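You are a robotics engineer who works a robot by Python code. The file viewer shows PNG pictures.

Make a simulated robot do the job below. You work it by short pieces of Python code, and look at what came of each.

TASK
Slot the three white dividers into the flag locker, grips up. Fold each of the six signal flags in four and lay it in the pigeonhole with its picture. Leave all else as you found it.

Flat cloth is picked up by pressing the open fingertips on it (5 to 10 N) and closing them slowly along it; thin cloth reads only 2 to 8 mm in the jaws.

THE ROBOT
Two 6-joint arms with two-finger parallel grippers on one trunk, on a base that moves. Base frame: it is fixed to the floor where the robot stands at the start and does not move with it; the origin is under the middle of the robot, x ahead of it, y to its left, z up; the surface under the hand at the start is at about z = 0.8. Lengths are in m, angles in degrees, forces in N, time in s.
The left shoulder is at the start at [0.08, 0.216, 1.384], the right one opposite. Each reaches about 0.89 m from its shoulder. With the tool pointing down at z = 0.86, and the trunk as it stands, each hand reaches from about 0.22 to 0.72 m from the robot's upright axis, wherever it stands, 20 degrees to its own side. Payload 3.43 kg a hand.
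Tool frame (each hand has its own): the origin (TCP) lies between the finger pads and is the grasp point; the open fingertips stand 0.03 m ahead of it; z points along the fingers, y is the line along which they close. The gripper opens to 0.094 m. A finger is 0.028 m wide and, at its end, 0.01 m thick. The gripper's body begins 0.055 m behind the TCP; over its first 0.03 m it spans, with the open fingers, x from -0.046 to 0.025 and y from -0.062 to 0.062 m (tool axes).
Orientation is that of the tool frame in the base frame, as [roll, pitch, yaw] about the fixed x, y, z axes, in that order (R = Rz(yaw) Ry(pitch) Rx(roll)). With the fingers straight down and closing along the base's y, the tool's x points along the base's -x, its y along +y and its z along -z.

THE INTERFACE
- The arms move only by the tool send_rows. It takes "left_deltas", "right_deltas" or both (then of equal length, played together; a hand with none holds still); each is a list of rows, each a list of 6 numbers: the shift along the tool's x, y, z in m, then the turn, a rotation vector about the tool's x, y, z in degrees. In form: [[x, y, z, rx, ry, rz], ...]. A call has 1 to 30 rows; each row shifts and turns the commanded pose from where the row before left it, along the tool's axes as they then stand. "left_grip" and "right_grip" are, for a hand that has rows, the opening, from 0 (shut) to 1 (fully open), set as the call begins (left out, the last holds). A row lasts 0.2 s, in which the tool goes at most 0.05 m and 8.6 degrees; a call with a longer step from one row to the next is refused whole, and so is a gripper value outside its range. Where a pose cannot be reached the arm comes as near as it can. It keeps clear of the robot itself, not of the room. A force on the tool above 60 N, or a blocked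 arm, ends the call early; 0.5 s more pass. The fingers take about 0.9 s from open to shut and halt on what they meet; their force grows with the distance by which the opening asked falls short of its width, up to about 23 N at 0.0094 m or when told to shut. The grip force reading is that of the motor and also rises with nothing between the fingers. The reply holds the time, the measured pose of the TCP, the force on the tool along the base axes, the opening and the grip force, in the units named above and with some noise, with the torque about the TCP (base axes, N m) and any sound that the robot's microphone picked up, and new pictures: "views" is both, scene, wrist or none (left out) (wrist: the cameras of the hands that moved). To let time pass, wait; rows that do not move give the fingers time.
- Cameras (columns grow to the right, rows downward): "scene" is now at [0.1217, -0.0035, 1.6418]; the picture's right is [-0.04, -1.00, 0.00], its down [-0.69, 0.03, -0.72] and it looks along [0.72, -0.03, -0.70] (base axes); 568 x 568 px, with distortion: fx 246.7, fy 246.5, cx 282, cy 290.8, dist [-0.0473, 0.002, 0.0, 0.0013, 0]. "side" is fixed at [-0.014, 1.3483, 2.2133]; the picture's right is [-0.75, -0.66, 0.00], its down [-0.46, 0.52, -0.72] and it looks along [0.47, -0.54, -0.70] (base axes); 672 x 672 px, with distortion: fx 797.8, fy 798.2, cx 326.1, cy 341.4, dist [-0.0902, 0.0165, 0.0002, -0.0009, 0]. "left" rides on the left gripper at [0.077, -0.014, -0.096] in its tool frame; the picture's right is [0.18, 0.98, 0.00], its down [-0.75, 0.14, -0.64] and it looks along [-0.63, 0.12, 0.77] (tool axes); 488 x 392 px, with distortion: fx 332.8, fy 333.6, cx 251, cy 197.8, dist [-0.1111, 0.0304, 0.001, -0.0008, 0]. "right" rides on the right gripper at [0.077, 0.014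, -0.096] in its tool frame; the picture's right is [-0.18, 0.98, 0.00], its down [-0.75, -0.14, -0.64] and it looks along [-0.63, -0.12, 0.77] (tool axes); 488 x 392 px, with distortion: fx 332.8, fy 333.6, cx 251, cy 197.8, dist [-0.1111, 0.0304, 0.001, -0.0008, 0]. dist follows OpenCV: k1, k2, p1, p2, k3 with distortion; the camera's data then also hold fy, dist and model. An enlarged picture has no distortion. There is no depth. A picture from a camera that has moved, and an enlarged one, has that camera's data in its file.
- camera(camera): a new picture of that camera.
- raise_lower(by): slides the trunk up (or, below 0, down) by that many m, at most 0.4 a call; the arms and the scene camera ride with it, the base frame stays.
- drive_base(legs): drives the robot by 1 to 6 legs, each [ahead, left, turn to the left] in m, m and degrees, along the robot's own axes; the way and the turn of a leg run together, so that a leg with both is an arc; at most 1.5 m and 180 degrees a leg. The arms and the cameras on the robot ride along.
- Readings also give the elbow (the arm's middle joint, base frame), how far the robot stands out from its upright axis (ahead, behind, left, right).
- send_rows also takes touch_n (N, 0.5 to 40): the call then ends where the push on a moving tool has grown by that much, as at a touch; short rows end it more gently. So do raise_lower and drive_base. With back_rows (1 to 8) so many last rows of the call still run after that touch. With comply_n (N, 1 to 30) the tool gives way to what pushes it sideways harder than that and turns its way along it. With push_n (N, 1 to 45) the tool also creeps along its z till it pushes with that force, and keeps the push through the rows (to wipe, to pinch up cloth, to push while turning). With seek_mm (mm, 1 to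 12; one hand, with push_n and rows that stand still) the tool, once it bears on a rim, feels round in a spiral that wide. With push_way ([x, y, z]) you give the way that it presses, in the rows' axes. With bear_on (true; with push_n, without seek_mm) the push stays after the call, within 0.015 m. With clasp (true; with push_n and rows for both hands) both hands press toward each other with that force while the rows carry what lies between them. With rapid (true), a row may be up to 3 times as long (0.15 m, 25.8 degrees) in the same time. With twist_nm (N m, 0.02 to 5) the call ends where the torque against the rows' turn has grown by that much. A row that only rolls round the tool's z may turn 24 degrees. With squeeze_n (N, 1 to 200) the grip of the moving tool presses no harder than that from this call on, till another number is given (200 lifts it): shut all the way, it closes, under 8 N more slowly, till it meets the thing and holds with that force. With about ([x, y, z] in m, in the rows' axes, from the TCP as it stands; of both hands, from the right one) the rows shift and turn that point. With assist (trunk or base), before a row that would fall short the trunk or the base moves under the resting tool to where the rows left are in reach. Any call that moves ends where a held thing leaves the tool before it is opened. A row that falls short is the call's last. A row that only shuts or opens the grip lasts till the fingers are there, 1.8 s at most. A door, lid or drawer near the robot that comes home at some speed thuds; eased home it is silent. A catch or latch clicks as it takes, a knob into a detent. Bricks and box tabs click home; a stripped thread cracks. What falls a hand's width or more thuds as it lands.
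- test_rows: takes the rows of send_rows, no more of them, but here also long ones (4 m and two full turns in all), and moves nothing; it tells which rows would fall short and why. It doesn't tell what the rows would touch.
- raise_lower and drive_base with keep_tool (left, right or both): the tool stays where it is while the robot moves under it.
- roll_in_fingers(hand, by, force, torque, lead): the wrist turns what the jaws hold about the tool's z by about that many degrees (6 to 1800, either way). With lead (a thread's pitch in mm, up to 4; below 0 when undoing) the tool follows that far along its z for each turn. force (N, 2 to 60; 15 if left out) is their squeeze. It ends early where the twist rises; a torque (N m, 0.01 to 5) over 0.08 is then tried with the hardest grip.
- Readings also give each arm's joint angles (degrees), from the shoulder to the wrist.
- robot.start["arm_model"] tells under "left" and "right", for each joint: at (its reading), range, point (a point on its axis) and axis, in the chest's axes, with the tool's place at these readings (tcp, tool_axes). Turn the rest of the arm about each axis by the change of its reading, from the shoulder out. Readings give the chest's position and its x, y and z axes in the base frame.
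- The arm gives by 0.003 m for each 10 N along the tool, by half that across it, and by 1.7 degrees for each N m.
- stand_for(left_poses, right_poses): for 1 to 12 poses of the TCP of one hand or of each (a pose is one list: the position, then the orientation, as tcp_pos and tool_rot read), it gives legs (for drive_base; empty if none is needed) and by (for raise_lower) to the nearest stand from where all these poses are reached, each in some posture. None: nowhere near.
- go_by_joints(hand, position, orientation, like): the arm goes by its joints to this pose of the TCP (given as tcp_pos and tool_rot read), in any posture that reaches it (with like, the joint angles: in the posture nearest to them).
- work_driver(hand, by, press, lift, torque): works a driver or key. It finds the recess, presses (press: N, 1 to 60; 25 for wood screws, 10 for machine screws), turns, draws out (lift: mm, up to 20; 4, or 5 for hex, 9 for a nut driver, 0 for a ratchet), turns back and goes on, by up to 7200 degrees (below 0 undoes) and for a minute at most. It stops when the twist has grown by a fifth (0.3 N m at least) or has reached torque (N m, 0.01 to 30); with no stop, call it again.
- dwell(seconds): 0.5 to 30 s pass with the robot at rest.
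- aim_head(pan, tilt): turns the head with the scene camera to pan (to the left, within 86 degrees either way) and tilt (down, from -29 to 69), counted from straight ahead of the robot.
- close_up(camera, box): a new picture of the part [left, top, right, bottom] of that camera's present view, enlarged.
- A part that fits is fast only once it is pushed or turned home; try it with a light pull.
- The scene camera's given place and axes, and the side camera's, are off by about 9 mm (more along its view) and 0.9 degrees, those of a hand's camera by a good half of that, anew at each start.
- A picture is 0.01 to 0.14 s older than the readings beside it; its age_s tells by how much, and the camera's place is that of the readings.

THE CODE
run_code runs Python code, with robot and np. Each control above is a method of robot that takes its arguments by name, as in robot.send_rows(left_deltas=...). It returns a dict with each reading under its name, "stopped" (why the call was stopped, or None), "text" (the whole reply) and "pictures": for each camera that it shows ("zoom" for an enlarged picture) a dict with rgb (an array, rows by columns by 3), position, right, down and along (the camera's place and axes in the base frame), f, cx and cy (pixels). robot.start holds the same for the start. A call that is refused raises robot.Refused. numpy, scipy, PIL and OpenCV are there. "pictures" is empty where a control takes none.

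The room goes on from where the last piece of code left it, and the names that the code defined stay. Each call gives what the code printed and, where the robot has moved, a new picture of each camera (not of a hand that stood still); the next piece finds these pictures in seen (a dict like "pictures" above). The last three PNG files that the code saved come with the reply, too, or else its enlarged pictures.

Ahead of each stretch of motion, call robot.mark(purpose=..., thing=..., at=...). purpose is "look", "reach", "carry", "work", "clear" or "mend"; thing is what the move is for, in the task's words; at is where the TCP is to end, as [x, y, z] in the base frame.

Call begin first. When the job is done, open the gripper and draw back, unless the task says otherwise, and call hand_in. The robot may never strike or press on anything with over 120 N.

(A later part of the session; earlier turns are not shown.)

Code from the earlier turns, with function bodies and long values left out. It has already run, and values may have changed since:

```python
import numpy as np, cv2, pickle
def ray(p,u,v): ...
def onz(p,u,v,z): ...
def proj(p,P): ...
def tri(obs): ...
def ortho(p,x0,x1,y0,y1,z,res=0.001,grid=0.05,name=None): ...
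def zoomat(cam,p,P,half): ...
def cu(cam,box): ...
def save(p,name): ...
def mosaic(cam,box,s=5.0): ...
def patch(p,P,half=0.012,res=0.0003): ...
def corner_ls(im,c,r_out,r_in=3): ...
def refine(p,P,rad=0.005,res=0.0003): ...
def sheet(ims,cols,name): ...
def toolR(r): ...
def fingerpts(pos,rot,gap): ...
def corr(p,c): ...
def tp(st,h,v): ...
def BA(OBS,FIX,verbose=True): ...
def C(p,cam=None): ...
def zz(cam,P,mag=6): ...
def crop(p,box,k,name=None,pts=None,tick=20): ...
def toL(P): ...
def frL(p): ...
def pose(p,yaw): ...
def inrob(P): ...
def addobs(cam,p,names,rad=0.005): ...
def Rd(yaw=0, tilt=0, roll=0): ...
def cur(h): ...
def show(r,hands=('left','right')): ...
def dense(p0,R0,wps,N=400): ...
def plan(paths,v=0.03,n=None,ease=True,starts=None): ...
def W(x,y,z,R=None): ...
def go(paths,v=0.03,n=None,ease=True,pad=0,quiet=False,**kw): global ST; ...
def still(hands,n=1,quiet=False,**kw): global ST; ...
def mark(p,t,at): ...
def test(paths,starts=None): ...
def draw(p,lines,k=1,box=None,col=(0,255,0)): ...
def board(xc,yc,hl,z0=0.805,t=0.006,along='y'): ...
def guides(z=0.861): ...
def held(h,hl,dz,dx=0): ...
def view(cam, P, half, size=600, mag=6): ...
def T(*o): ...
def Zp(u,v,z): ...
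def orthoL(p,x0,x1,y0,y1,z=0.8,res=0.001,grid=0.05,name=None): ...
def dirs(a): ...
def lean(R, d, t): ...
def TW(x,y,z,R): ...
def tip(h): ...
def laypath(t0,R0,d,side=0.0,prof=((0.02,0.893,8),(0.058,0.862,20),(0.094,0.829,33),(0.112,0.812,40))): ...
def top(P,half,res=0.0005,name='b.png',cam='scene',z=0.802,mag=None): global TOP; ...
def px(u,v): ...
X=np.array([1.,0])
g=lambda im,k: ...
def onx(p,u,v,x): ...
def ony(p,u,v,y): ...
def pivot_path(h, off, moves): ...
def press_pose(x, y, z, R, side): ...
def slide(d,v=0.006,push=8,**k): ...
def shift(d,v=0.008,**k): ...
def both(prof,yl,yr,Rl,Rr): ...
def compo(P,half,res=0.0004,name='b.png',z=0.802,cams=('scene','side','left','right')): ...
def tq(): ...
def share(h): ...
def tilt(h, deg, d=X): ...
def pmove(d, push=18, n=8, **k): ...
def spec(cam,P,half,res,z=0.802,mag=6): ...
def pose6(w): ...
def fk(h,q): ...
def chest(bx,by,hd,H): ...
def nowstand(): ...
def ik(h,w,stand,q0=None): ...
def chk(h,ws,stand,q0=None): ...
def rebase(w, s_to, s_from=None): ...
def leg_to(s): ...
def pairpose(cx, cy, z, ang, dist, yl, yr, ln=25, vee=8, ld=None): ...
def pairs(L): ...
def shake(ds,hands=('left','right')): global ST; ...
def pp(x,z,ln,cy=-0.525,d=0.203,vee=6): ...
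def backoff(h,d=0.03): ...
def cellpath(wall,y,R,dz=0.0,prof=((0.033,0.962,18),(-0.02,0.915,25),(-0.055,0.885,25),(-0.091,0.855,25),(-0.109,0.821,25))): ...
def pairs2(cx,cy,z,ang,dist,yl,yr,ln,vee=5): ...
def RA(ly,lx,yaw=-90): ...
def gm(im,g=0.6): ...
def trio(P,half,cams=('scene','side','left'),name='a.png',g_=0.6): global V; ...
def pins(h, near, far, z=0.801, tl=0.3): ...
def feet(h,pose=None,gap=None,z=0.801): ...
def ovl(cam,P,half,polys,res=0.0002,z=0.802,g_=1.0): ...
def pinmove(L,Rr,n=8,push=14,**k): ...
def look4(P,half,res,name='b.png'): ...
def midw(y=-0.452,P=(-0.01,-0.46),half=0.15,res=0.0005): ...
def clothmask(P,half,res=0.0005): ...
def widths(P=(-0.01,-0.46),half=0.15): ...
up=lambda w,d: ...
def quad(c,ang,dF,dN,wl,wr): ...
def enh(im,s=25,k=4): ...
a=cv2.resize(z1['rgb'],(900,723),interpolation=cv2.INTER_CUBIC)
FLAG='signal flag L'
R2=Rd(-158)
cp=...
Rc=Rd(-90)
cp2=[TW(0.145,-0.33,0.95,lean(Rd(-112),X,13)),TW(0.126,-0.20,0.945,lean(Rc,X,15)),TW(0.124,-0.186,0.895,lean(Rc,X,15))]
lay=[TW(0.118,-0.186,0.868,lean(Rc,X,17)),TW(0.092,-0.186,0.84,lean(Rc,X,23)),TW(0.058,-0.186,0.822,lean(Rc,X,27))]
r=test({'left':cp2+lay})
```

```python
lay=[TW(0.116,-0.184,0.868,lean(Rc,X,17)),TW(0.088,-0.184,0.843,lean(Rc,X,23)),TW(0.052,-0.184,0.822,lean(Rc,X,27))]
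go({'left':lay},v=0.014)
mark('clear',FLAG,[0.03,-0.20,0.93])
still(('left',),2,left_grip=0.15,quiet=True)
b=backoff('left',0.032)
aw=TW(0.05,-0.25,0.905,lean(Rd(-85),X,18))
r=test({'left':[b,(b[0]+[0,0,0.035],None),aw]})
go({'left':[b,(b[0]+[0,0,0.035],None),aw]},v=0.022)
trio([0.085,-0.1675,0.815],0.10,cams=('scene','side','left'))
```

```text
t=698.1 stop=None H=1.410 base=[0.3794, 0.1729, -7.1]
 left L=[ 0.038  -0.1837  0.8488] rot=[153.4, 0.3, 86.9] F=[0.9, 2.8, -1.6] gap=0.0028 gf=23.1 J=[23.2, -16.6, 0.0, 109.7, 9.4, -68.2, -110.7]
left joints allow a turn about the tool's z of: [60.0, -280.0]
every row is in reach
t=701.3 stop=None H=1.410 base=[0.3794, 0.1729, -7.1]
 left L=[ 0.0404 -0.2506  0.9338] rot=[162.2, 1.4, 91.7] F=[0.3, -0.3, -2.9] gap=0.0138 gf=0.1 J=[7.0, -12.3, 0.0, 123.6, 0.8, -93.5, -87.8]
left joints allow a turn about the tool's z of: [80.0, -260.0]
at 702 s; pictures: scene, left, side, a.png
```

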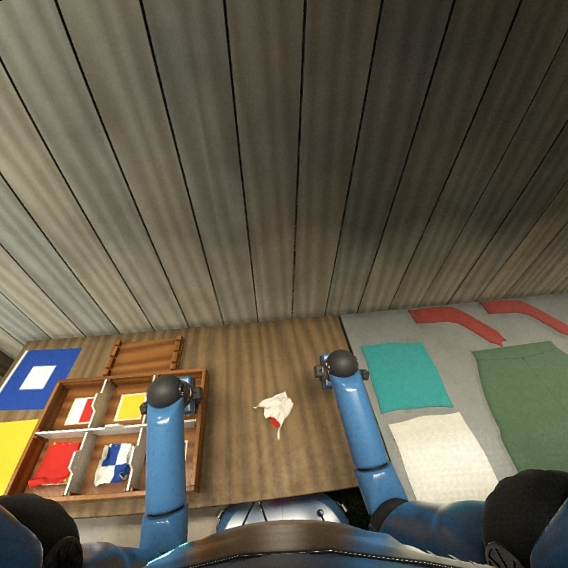

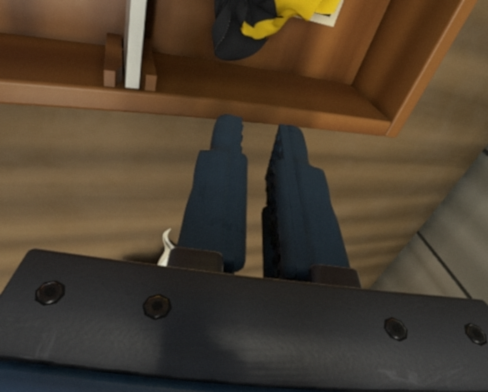

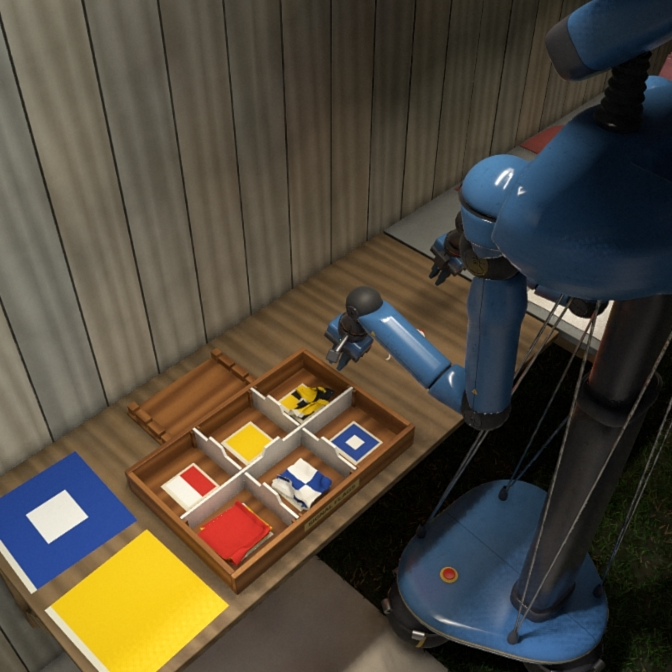

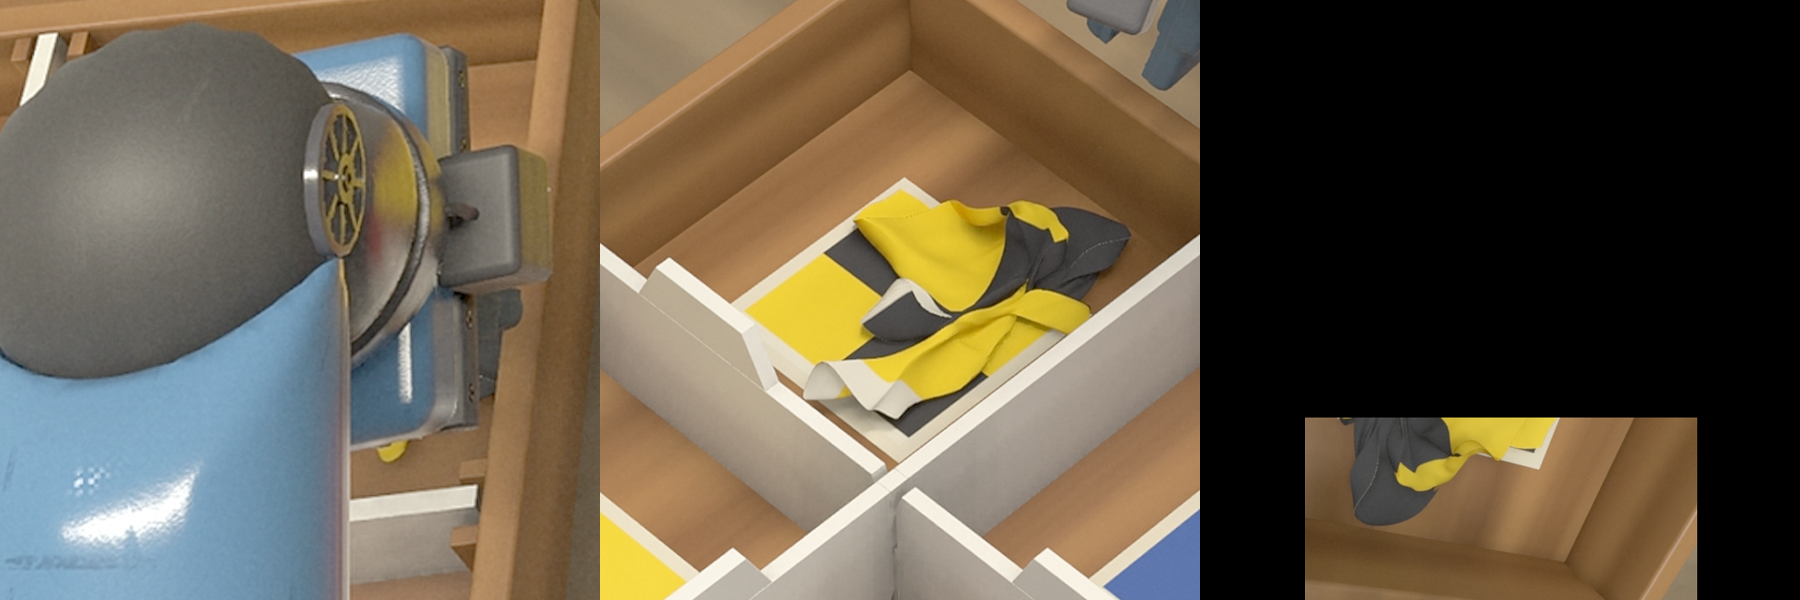

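```python
def lay_cell(wall,y,R): return cellpath(wall,y,R,prof=((0.063,0.957,15),(0.023,0.932,21),(-0.02,0.916,25),(-0.055,0.893,25),(-0.089,0.868,25),(-0.105,0.842,26),(-0.109,0.822,27)))
for st in [(-0.385,0.33,0,1.41),(-0.385,0.33,0,1.49)]:
    print('STAND',st)
    if st[3]<1.45:
        chk('right',[TW(0.23,0.315,0.801,Rd(88)),TW(0.23,0.315,0.905,Rd(88)),TW(0.118,0.315,0.812,lean(Rd(88),X,40)),TW(-0.06,0.315,0.801,Rd(92)),TW(0.175,0.415,0.801,Rd(0))],st)
        chk('left',[TW(0.23,0.515,0.801,Rd(-92)),TW(0.23,0.515,0.905,Rd(-92)),TW(0.118,0.515,0.812,lean(Rd(-92),X,40)),TW(-0.06,0.515,0.801,Rd(-88))],st)
    else:
        for wall,y in((0.166,0.1675),(0.166,0),(-0.003,-0.1675)):
            c_=lay_cell(wall,y,Rd(90)); chk('right',[c_[0],c_[2],c_[-1]],st)
```

```text
STAND (-0.385, 0.33, 0, 1.41)
right [0.23  0.315 0.831] J [-21.  49.  18.   0. -66. -67.] err 0.000 0.0 elbow [-0.03  0.22  1.2 ]
right [0.23  0.315 0.935] J [-21.  38.  57.   0. -95. -67.] err 0.000 0.0 elbow [-0.07  0.2   1.15]
right [0.099 0.315 0.835] J [-36.  -2.  89. -27. -56. -42.] err 0.000 0.0 elbow [-0.29  0.13  1.05]
right [-0.06   0.315  0.831] J [-39.  -6. 101.   0. -95. -53.] err 0.000 0.0 elbow [-0.31  0.11  1.05]
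right [0.175 0.415 0.831] J [-32.  44.  26.   0. -71.  32.] err 0.000 0.0 elbow [-0.07  0.26  1.18]
left [0.23  0.515 0.831] J [ -3.  33.  47.  -0. -80. -89.] err 0.000 0.0 elbow [-0.08  0.53  1.13]
left [0.23  0.515 0.935] J [  -3.   31.   70.   -0. -101.  -89.] err 0.000 0.0 elbow [-0.09  0.53  1.12]
left [0.099 0.515 0.835] J [ -6. -12.  99.  -6. -47. -83.] err 0.000 0.0 elbow [-0.35  0.55  1.05]
left [-0.06   0.515  0.831] J [ -7. -17. 111.  -0. -94. -81.] err 0.000 0.0 elbow [-0.38  0.55  1.05]
STAND (-0.385, 0.33, 0, 1.49)
right [0.221 0.168 0.986] J [ -6.  20.  81.  -2. -86. -84.] err 0.000 0.0 elbow [-0.15  0.13  1.16]
right [0.133 0.168 0.943] J [ -9.  -0.  97.  -4. -72. -81.] err 0.000 0.0 elbow [-0.27  0.12  1.13]
right [0.043 0.167 0.849] J [-12. -13.  92.  -7. -53. -75.] err 0.000 0.0 elbow [-0.35  0.11  1.13]
right [0.221 0.    0.986] J [  14.   22.   78.    3.  -85. -103.] err 0.000 0.0 elbow [-0.14  0.07  1.17]
right [0.133 0.    0.943] J [  18.    2.   94.    8.  -73. -109.] err 0.000 0.0 elbow [-0.26  0.1   1.13]
right [ 0.043 -0.     0.849] J [  24.  -10.   89.   13.  -55. -119.] err 0.000 0.0 elbow [-0.33  0.12  1.13]
right [ 0.052 -0.167  0.986] J [  43.   10.   95.   10.  -93. -131.] err 0.000 0.0 elbow [-0.23  0.05  1.14]
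right [-0.036 -0.167  0.943] J [  57.   -3.  100.   21.  -83. -147.] err 0.000 0.0 elbow [-0.3   0.1   1.13]
right [-0.126 -0.167  0.849] J [  73.   -7.   87.   27.  -73. -170.] err 0.000 0.0 elbow [-0.31  0.12  1.13]
at 702 s; pictures: none, as the robot has not moved
```

```python
FLAG='signal flag H'
R3=Rd(127)
wr=[TW(0.05,-0.57,0.87,lean(Rd(108),X,8)),TW(0.029,-0.499,0.845,R3)]
wl=[TW(0.13,-0.29,0.905,lean(Rd(-90),X,12)),TW(0.215,-0.33,0.885,lean(Rd(-95),X,4))]
r=test({'left':wl,'right':wr})
if r['text'].startswith('every'):
    mark('reach',FLAG,toL(wr[-1][0]))
    go({'left':wl,'right':wr},v=0.03,right_grip=0.66,left_grip=0.72)
    sheet([ovl(c,(0.025,-0.49),0.10,feet('right'),0.00035,g_=0.8) for c in('scene','side','right')],3,'b.png')
    P=frL([0.085,-0.1675,0.815]); sheet([gm(view('scene',P,0.10,600)['rgb']),gm(ovl('scene',(0.085,-0.1675),0.09,[],0.0003,z=0.815))],2,'a.png')
```

```text
every row is in reach
t=704.0 stop=None H=1.410 base=[0.3794, 0.1729, -7.1]
 left L=[ 0.2127 -0.3301  0.9146] rot=[175.9, -0.4, 82.0] F=[0.4, 1.7, -1.7] gap=0.0678 gf=0.1 J=[-3.6, 22.8, 0.0, 79.1, -0.6, -97.8, -87.5]
 right L=[ 0.0294 -0.4984  0.8756] rot=[-179.8, 0.2, -56.4] F=[3.9, -0.5, 0.1] gap=0.0616 gf=0.1 J=[-33.3, 7.2, 0.0, 94.0, 0.2, -101.1, -97.4]
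left joints allow a turn about the tool's z of: [80.0, -260.0]
right joints allow a turn about the tool's z of: [270.0, -70.0]
at 704 s; pictures: scene, right, left, side, b.png, a.png
```

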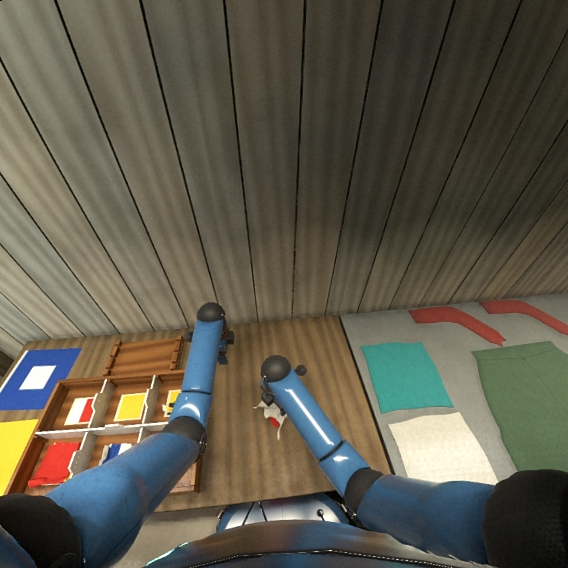

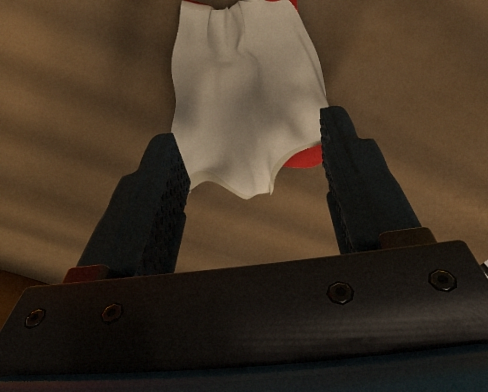

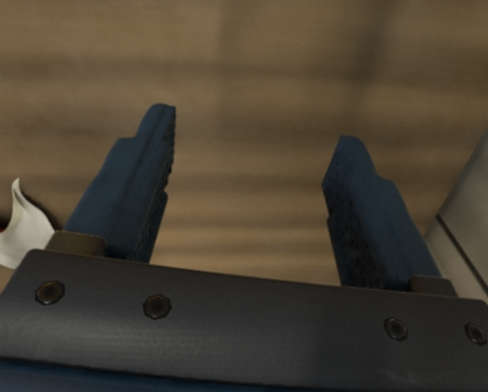

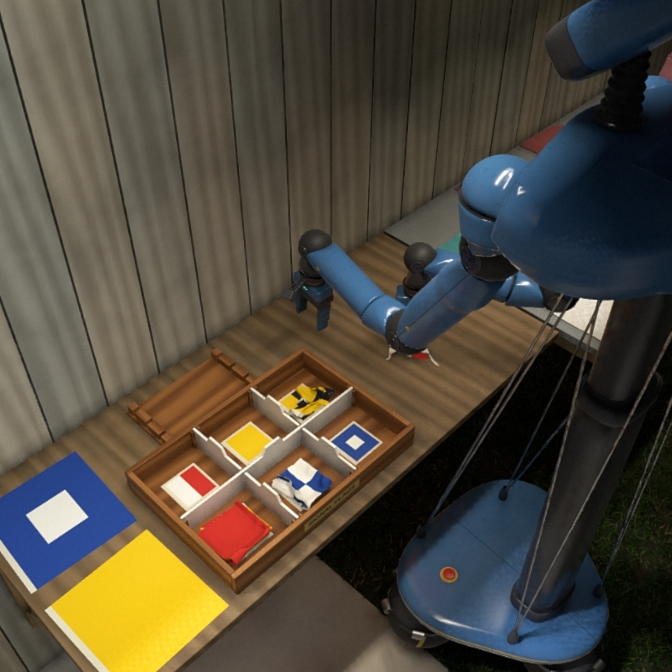

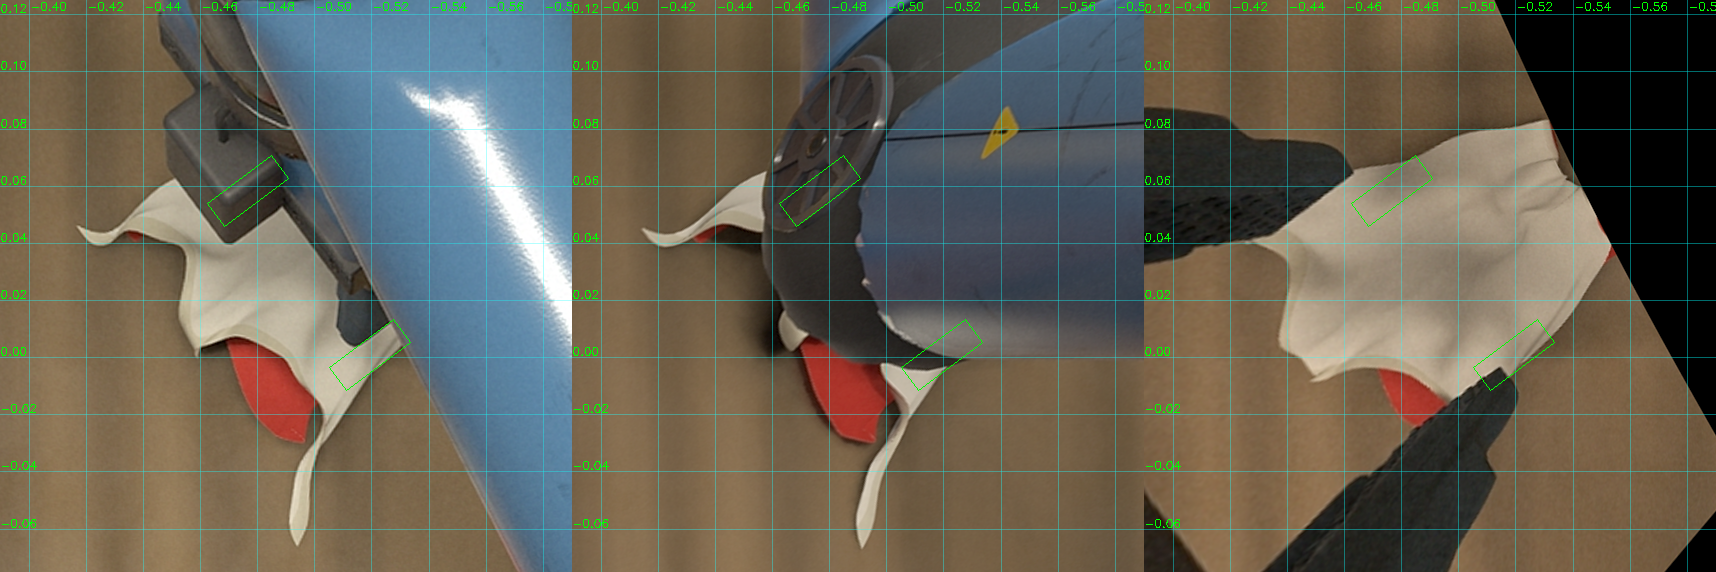

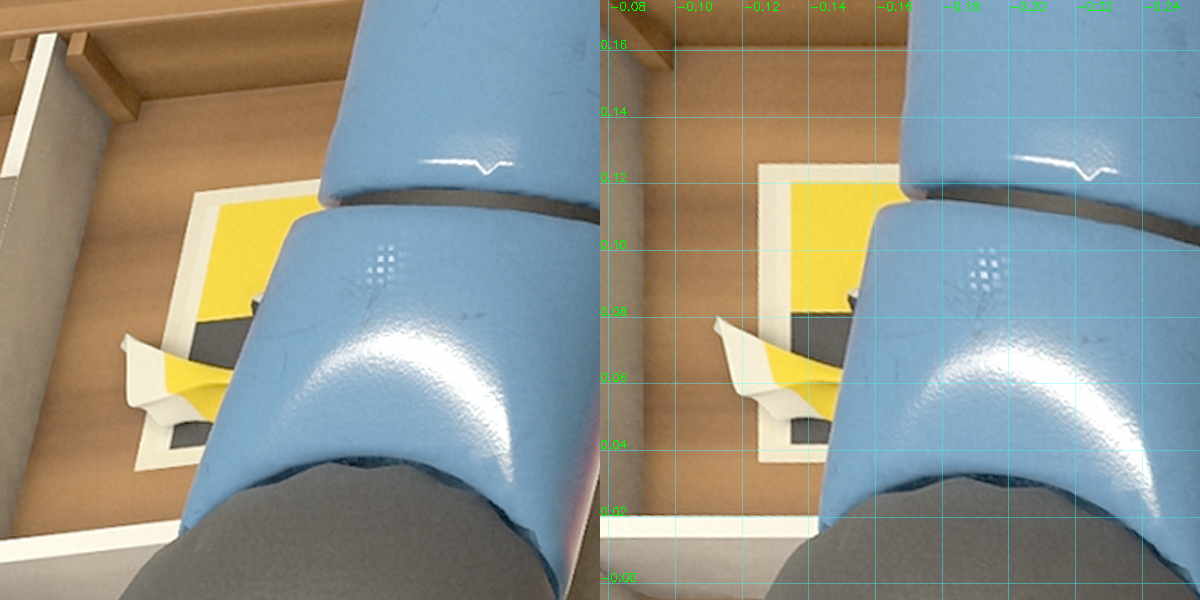

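```python
mark('reach',FLAG,[0.030,-0.497,0.831])
go({'right':[TW(0.030,-0.497,0.805,R3)]},v=0.012,quiet=True)
still(('right',),4,push_n=8,quiet=True); share('right')
mark('work',FLAG,[0.030,-0.497,0.831])
still(('right',),3,push_n=8,right_grip=0.46,squeeze_n=7.5)
z1=cu('right',[110,0,400,260]); save(gm(cv2.resize(z1['rgb'],None,fx=1.6,fy=1.6,interpolation=cv2.INTER_CUBIC),0.6),'a.png')
```

```text
right F [-1.  -2.5 10.2] M [ 0.13  0.19 -0.07] centre of load x -0.0157 y 0.0201  half span 0.0358
t=709.2 stop=None H=1.410 base=[0.3794, 0.1729, -7.1]
 right L=[ 0.0305 -0.4968  0.8313] rot=[-179.8, 0.0, -55.9] F=[1.7, -0.7, 7.9] gap=0.0432 gf=0.4 J=[-33.5, 7.5, 0.0, 85.7, 0.0, -93.1, -97.8]
left_mean force: [0.36, 1.23, -1.69]
right_mean force: [1.62, -0.62, 7.83]
right joints allow a turn about the tool's z of: [270.0, -70.0]
at 709 s; pictures: scene, right, side, a.png
```

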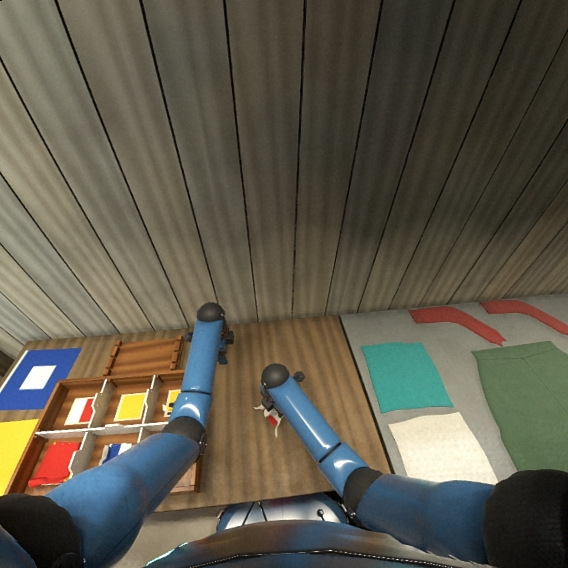

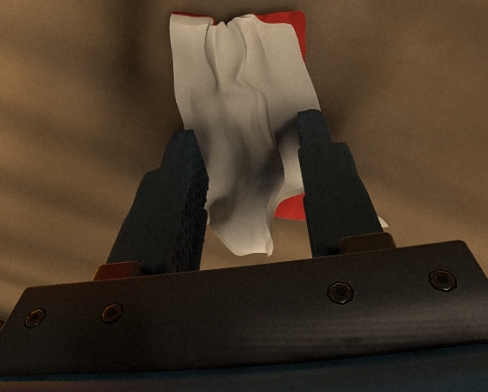

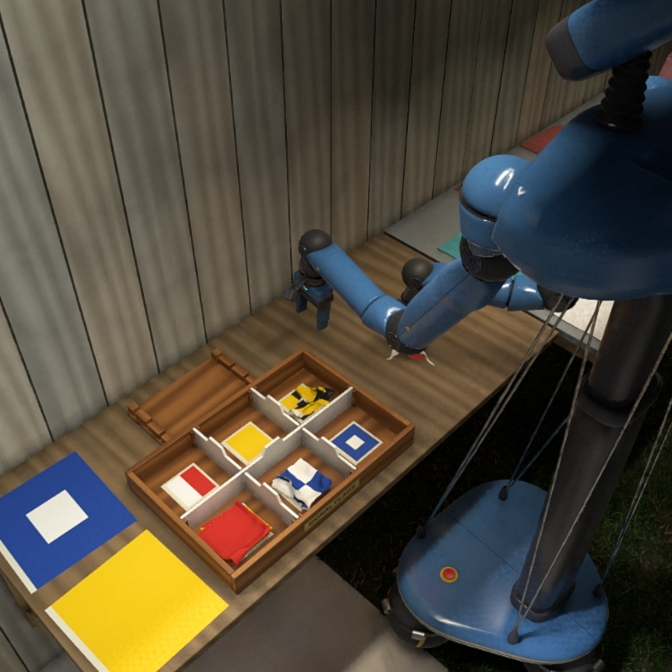

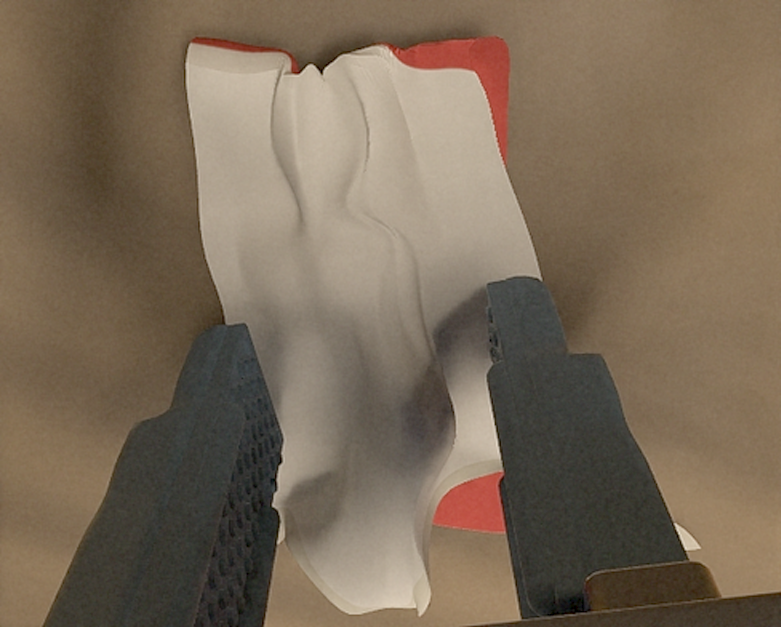

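```python
still(('right',),7,push_n=8,right_grip=0,squeeze_n=7.5)
mark('carry',FLAG,[0.09,-0.66,1.0])
go({'right':[(cur('right')[0]+[0,0,0.03],None)]},v=0.015,squeeze_n=20,quiet=True)
ST=robot.raise_lower(by=0.075); show(ST,('right',))
wr=[TW(0.06,-0.57,0.95,lean(Rd(108),X,8)),TW(0.105,-0.68,0.97,lean(Rd(86),X,15))]
r=test({'right':wr})
if r['text'].startswith('every'):
    go({'right':wr},v=0.03)
    trio(tip('right')-[0,0,0.02],0.10,cams=('scene','side','right'))
```

```text
t=713.9 stop=None H=1.410 base=[0.3794, 0.1729, -7.1]
 right L=[ 0.0305 -0.4968  0.8313] rot=[-179.9, 0.1, -56.3] F=[1.9, -0.4, 7.6] gap=0.0032 gf=9.5 J=[-33.4, 7.6, 0.0, 85.6, 0.1, -93.1, -97.4]
left_mean force: [0.36, 1.2, -1.68]
right_mean force: [1.83, -0.49, 7.58]
right joints allow a turn about the tool's z of: [270.0, -70.0]
t=716.7 stop=None H=1.485 base=[0.3794, 0.1729, -7.1]
 right L=[ 0.0303 -0.4968  0.9315] rot=[-179.9, 0.1, -56.3] F=[2.4, -0.1, 0.6] gap=0.0028 gf=22.7 J=[-33.5, 7.4, 0.0, 90.4, 0.1, -97.7, -97.4]
every row is in reach
t=719.2 stop=None H=1.485 base=[0.3794, 0.1729, -7.1]
 right L=[ 0.0976 -0.6799  1.0004] rot=[-165.1, 0.9, -96.8] F=[1.7, 0.6, -3.2] gap=0.0028 gf=22.6 J=[-6.5, 2.8, 0.0, 107.2, -0.7, -95.1, -83.9]
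right joints allow a turn about the tool's z of: [250.0, -80.0]
at 720 s; pictures: scene, right, left, side, a.png
```

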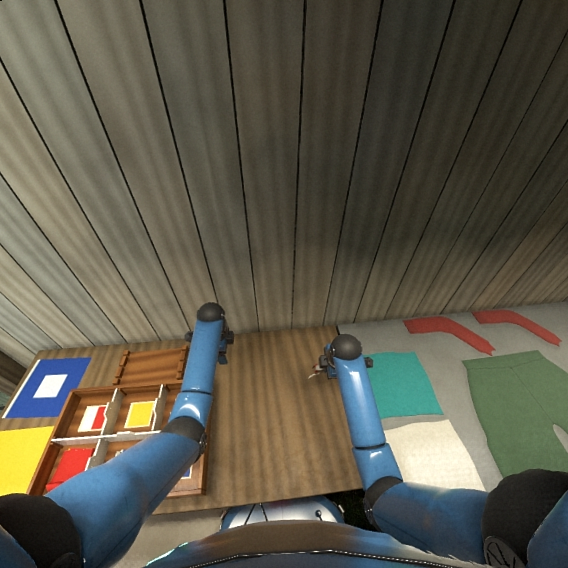

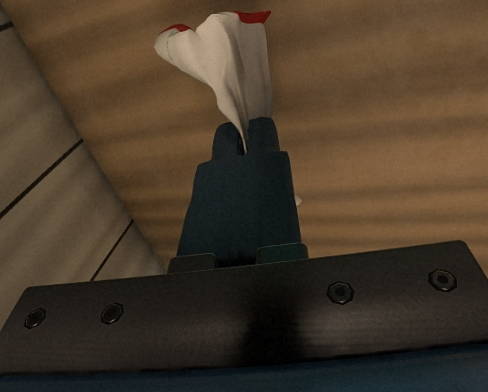

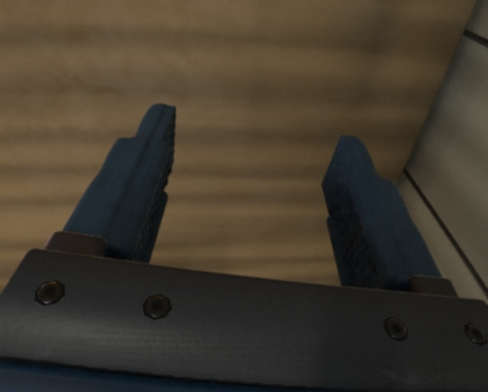

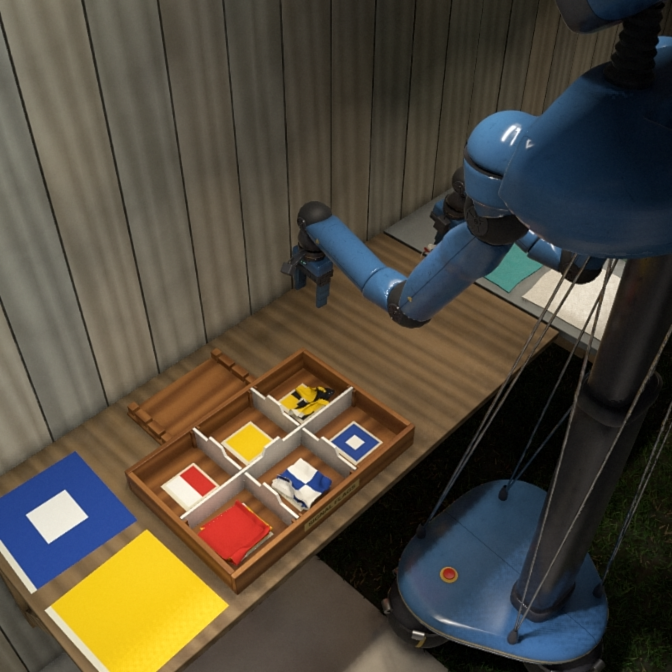

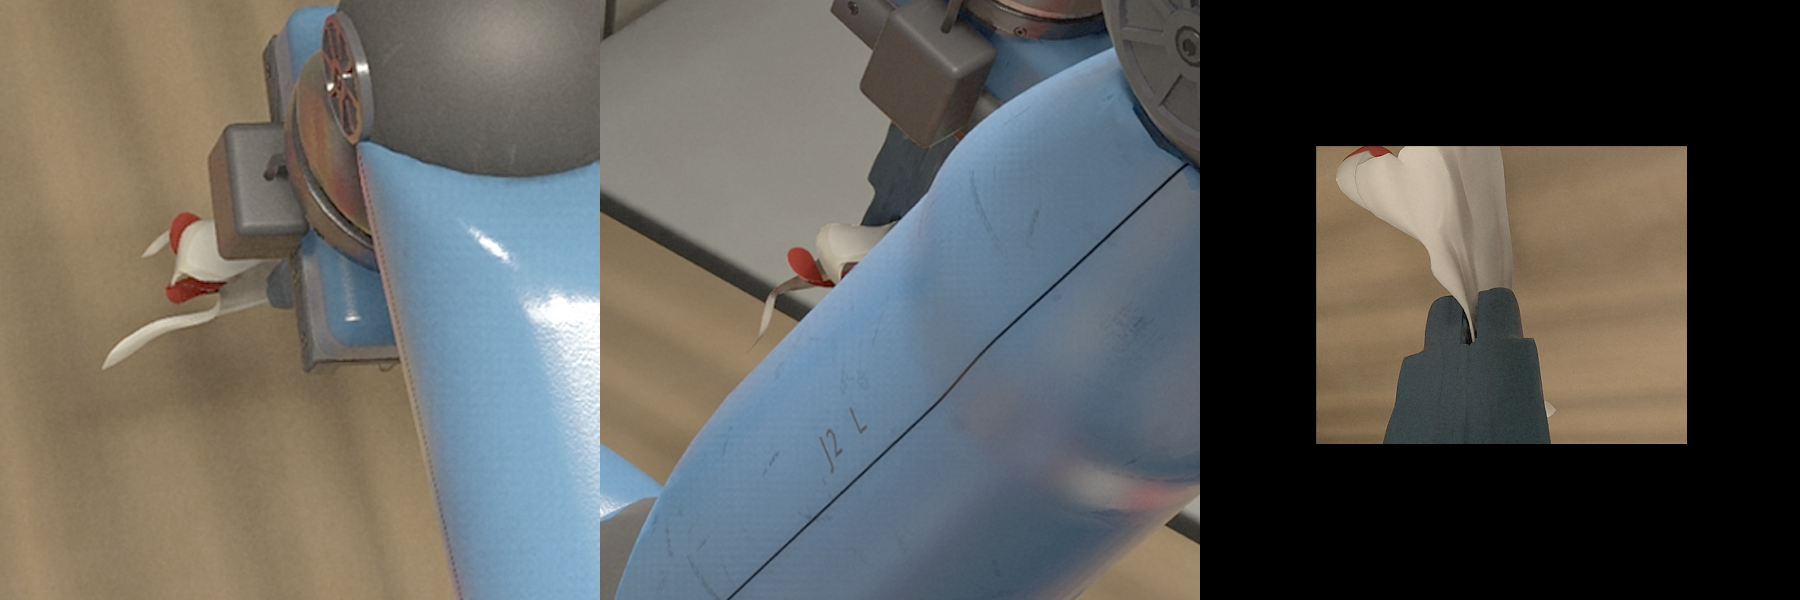

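```python
s0=robot.start['pictures']['scene']; sd=robot.camera(camera='side')['pictures']['side']
print([l for l in ST['text'].split('\n') if 'stands' in l])
def drawbase(p,st):
    im=np.ascontiguousarray(cv2.resize(p['rgb'],None,fx=1.4,fy=1.4,interpolation=cv2.INTER_CUBIC)); q=C(p)
    for pts,col in (([(-0.21,-0.81,0),(-0.21,0.56,0),(0.408,0.56,0)],(0,255,0)),([(st[0]+0.3*np.cos(a),st[1]+0.3*np.sin(a),0) for a in np.linspace(0,6.283,30)],(255,0,0))):
        uv=proj(q,[frL(x) for x in pts])*1.4; cv2.polylines(im,[uv.astype(np.int32)],False,col,1)
    return im
a=drawbase(dict(s0,cam='scene'),(-0.39,0.345)); b=drawbase(sd,(-0.385,-0.475))
sheet([gm(cv2.resize(a,(940,940)),0.6),gm(b[:940,:940],0.6)],2,'a.png')
```

```text
['stands out: [0.64, 0.37, 0.32, 0.34]']
Traceback (most recent call last):
  File "code202", line 8, in <module>
    a=drawbase(dict(s0,cam='scene'),(-0.39,0.345)); b=drawbase(sd,(-0.385,-0.475))
                                                      ~~~~~~~~^^^^^^^^^^^^^^^^^^^^
  File "code202", line 4, in drawbase
    im=np.ascontiguousarray(cv2.resize(p['rgb'],None,fx=1.4,fy=1.4,interpolation=cv2.INTER_CUBIC)); q=C(p)
                                                                                                      ~^^^
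  File "code7", line 2, in C
    def C(p,cam=None): return corr(p,CAL[cam or p['cam']])
                                                ~^^^^^^^
KeyError: 'cam'
at 723 s; pictures: none, as the robot has not moved
```

```python
b=drawbase(dict(sd,cam='side'),(-0.385,-0.475))
sheet([gm(cv2.resize(a,(940,940)),0.6),gm(b[:940,:940],0.6)],2,'a.png')
```

```text
at 723 s; pictures: a.png
```

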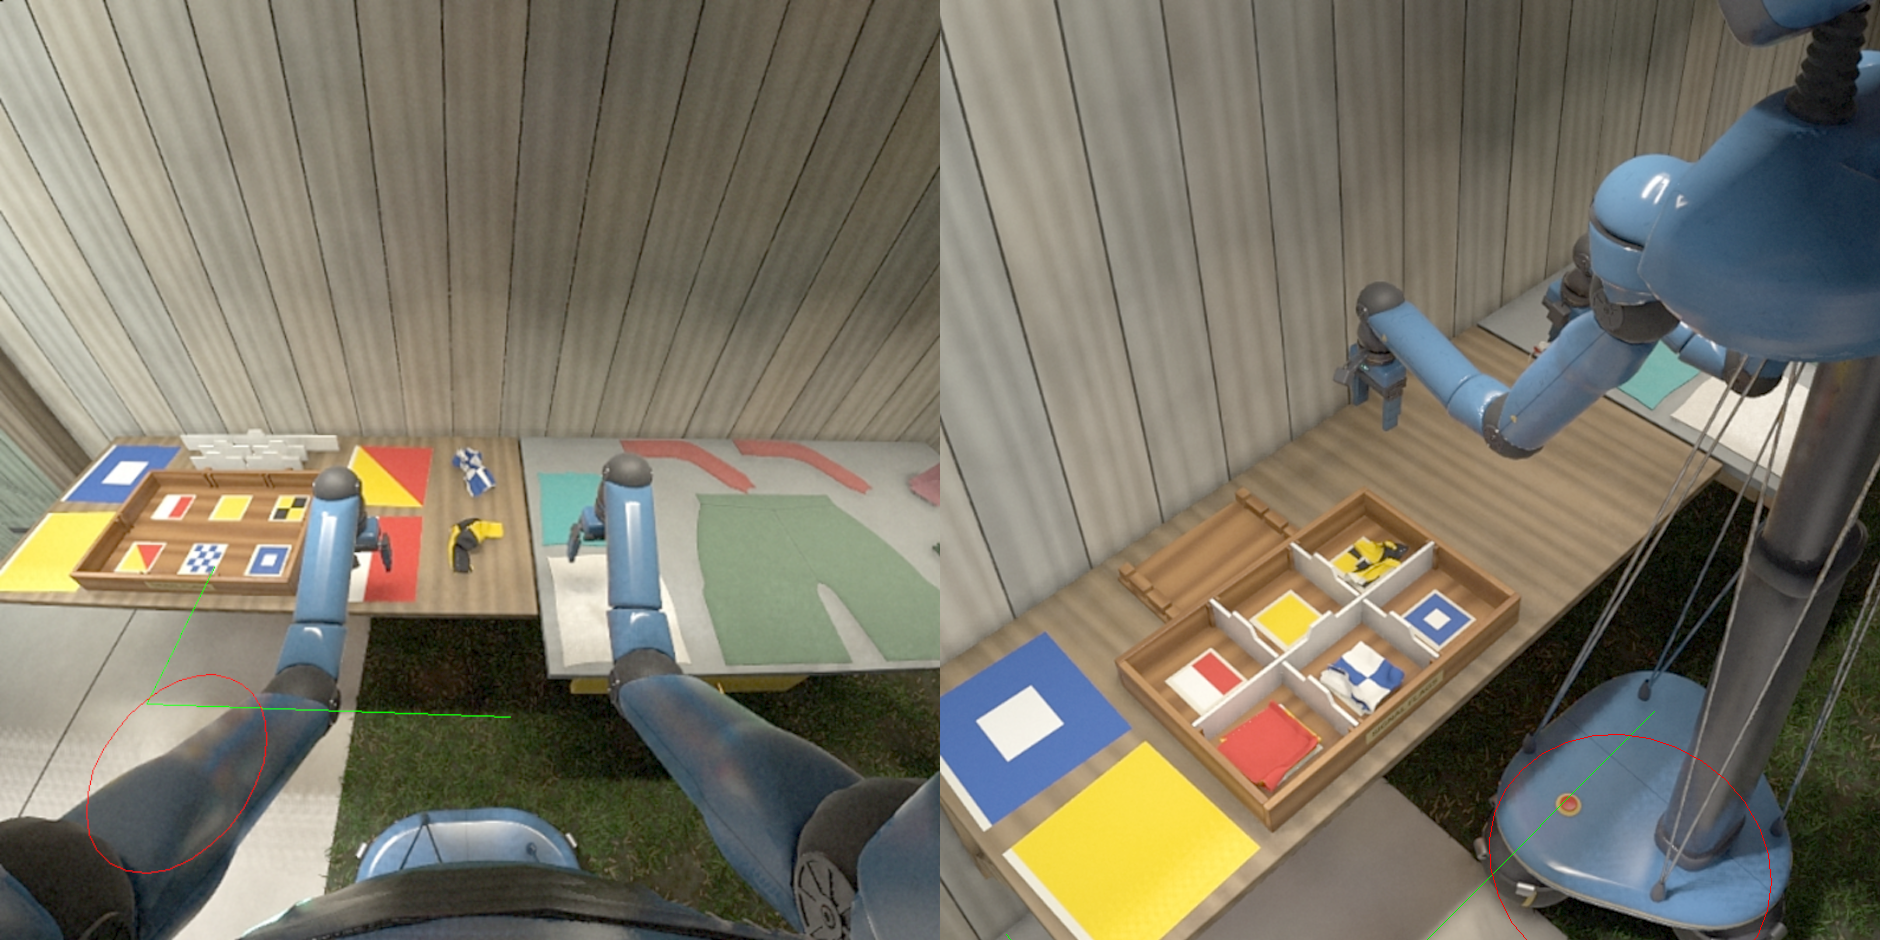

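```python
s0_=nowstand(); tgt=(-0.39,0.345,0.0); print(s0_)
dx,dy=tgt[0]-s0_[0],tgt[1]-s0_[1]; am=np.radians((s0_[2]+tgt[2])/2)
leg=[float(dx*np.cos(am)+dy*np.sin(am)),float(-dx*np.sin(am)+dy*np.cos(am)),float(tgt[2]-s0_[2])]; print(leg)
mark('carry',FLAG,[0.11,0.1675,1.0])
ST=robot.drive_base(legs=[leg]); show(ST); print(nowstand())
trio(tip('right')-[0,0,0.03],0.12,cams=('scene','side','right'))
```

```text
(np.float64(-0.3854350101256068), np.float64(-0.4748800642316476), np.float64(-3.984242480054938), np.float64(1.4847999999999997))
[-0.033062958921978775, 0.8192258538427405, 3.984242480054938]
t=728.6 stop=None H=1.485 base=[0.4181, 0.9928, -3.0]
 left L=[0.1963 0.5373 0.99  ] rot=[175.8, -0.4, 86.1] F=[0.4, 3.9, -1.5] gap=0.0678 gf=0.0 J=[-3.6, 22.8, 0.0, 79.1, -0.6, -97.8, -87.4]
 right L=[0.1066 0.1801 1.0003] rot=[-165.2, 0.9, -92.7] F=[0.3, 1.4, -0.4] gap=0.0028 gf=23.1 J=[-6.5, 2.9, 0.0, 107.1, -0.7, -95.2, -83.9]
(np.float64(-0.3901543364186049), np.float64(0.34958217745037157), np.float64(0.11575751994506156), np.float64(1.4847999999999997))
at 730 s; pictures: scene, right, left, side, a.png
```

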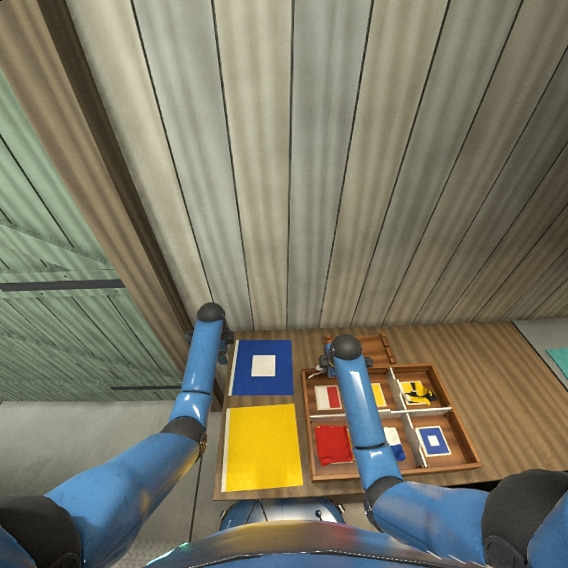

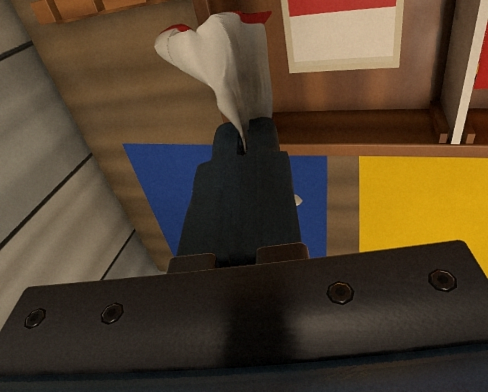

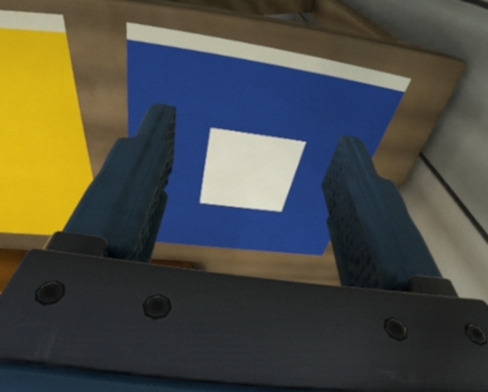

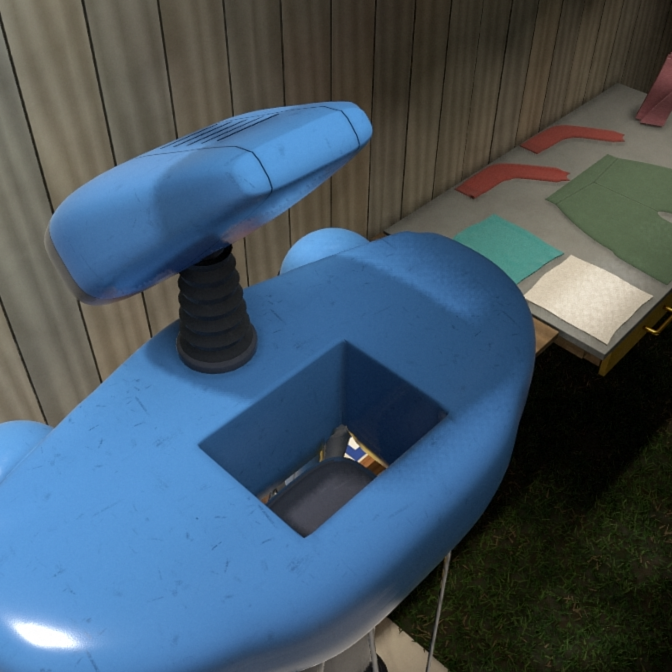

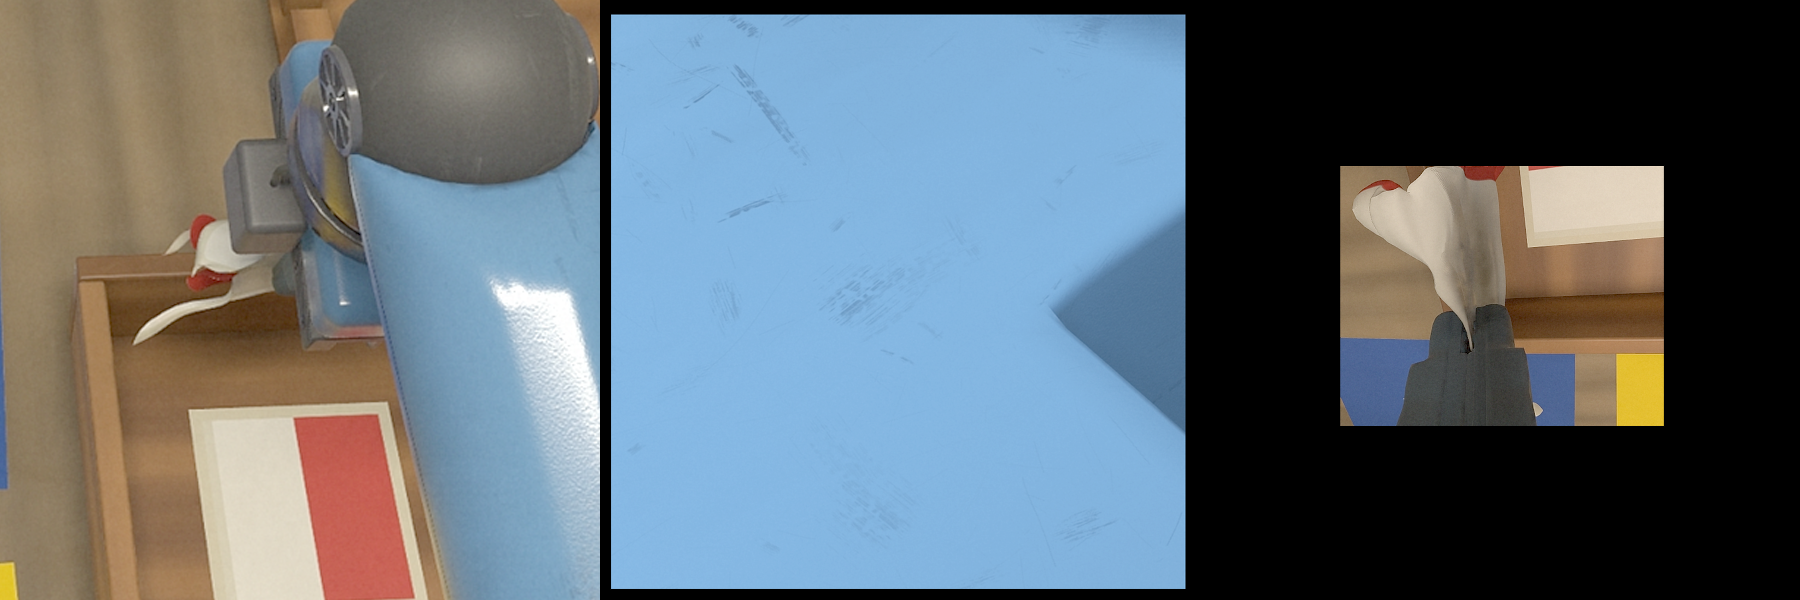

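```python
ps=C(robot.camera(camera='scene')['pictures']['scene'],'scene')
for n,(u,v),z in [('door bottom',(100,400),0),('door bottom r',(190,404),0),('post foot',(218,410),0)]: print(n,toL(onz(ps,u,v,z)).round(3))
rim=[np.array([(0.177,0.26,0),(0.177,-0.26,0),(-0.177,-0.26,0),(-0.177,0.26,0)]),np.array([(0,0.26,0),(0,-0.26,0)]),np.array([(0.177,0.0845,0),(-0.177,0.0845,0)]),np.array([(0.177,-0.0845,0),(-0.177,-0.0845,0)])]
a=ovl('scene',(0,0),0.3,rim,0.00075,z=0.864)
b=ovl('scene',(0.085,0.40),0.3,[],0.00075,z=0.801)
sheet([a,b],2,'a.png')
z1=cu('scene',[120,260,280,420]); save(gm(z1['rgb'],0.7),'c.png')
```

```text
door bottom [0.418 1.622 0.   ]
door bottom r [0.381 0.965 0.   ]
post foot [0.335 0.765 0.   ]
at 736 s; pictures: a.png, c.png
```

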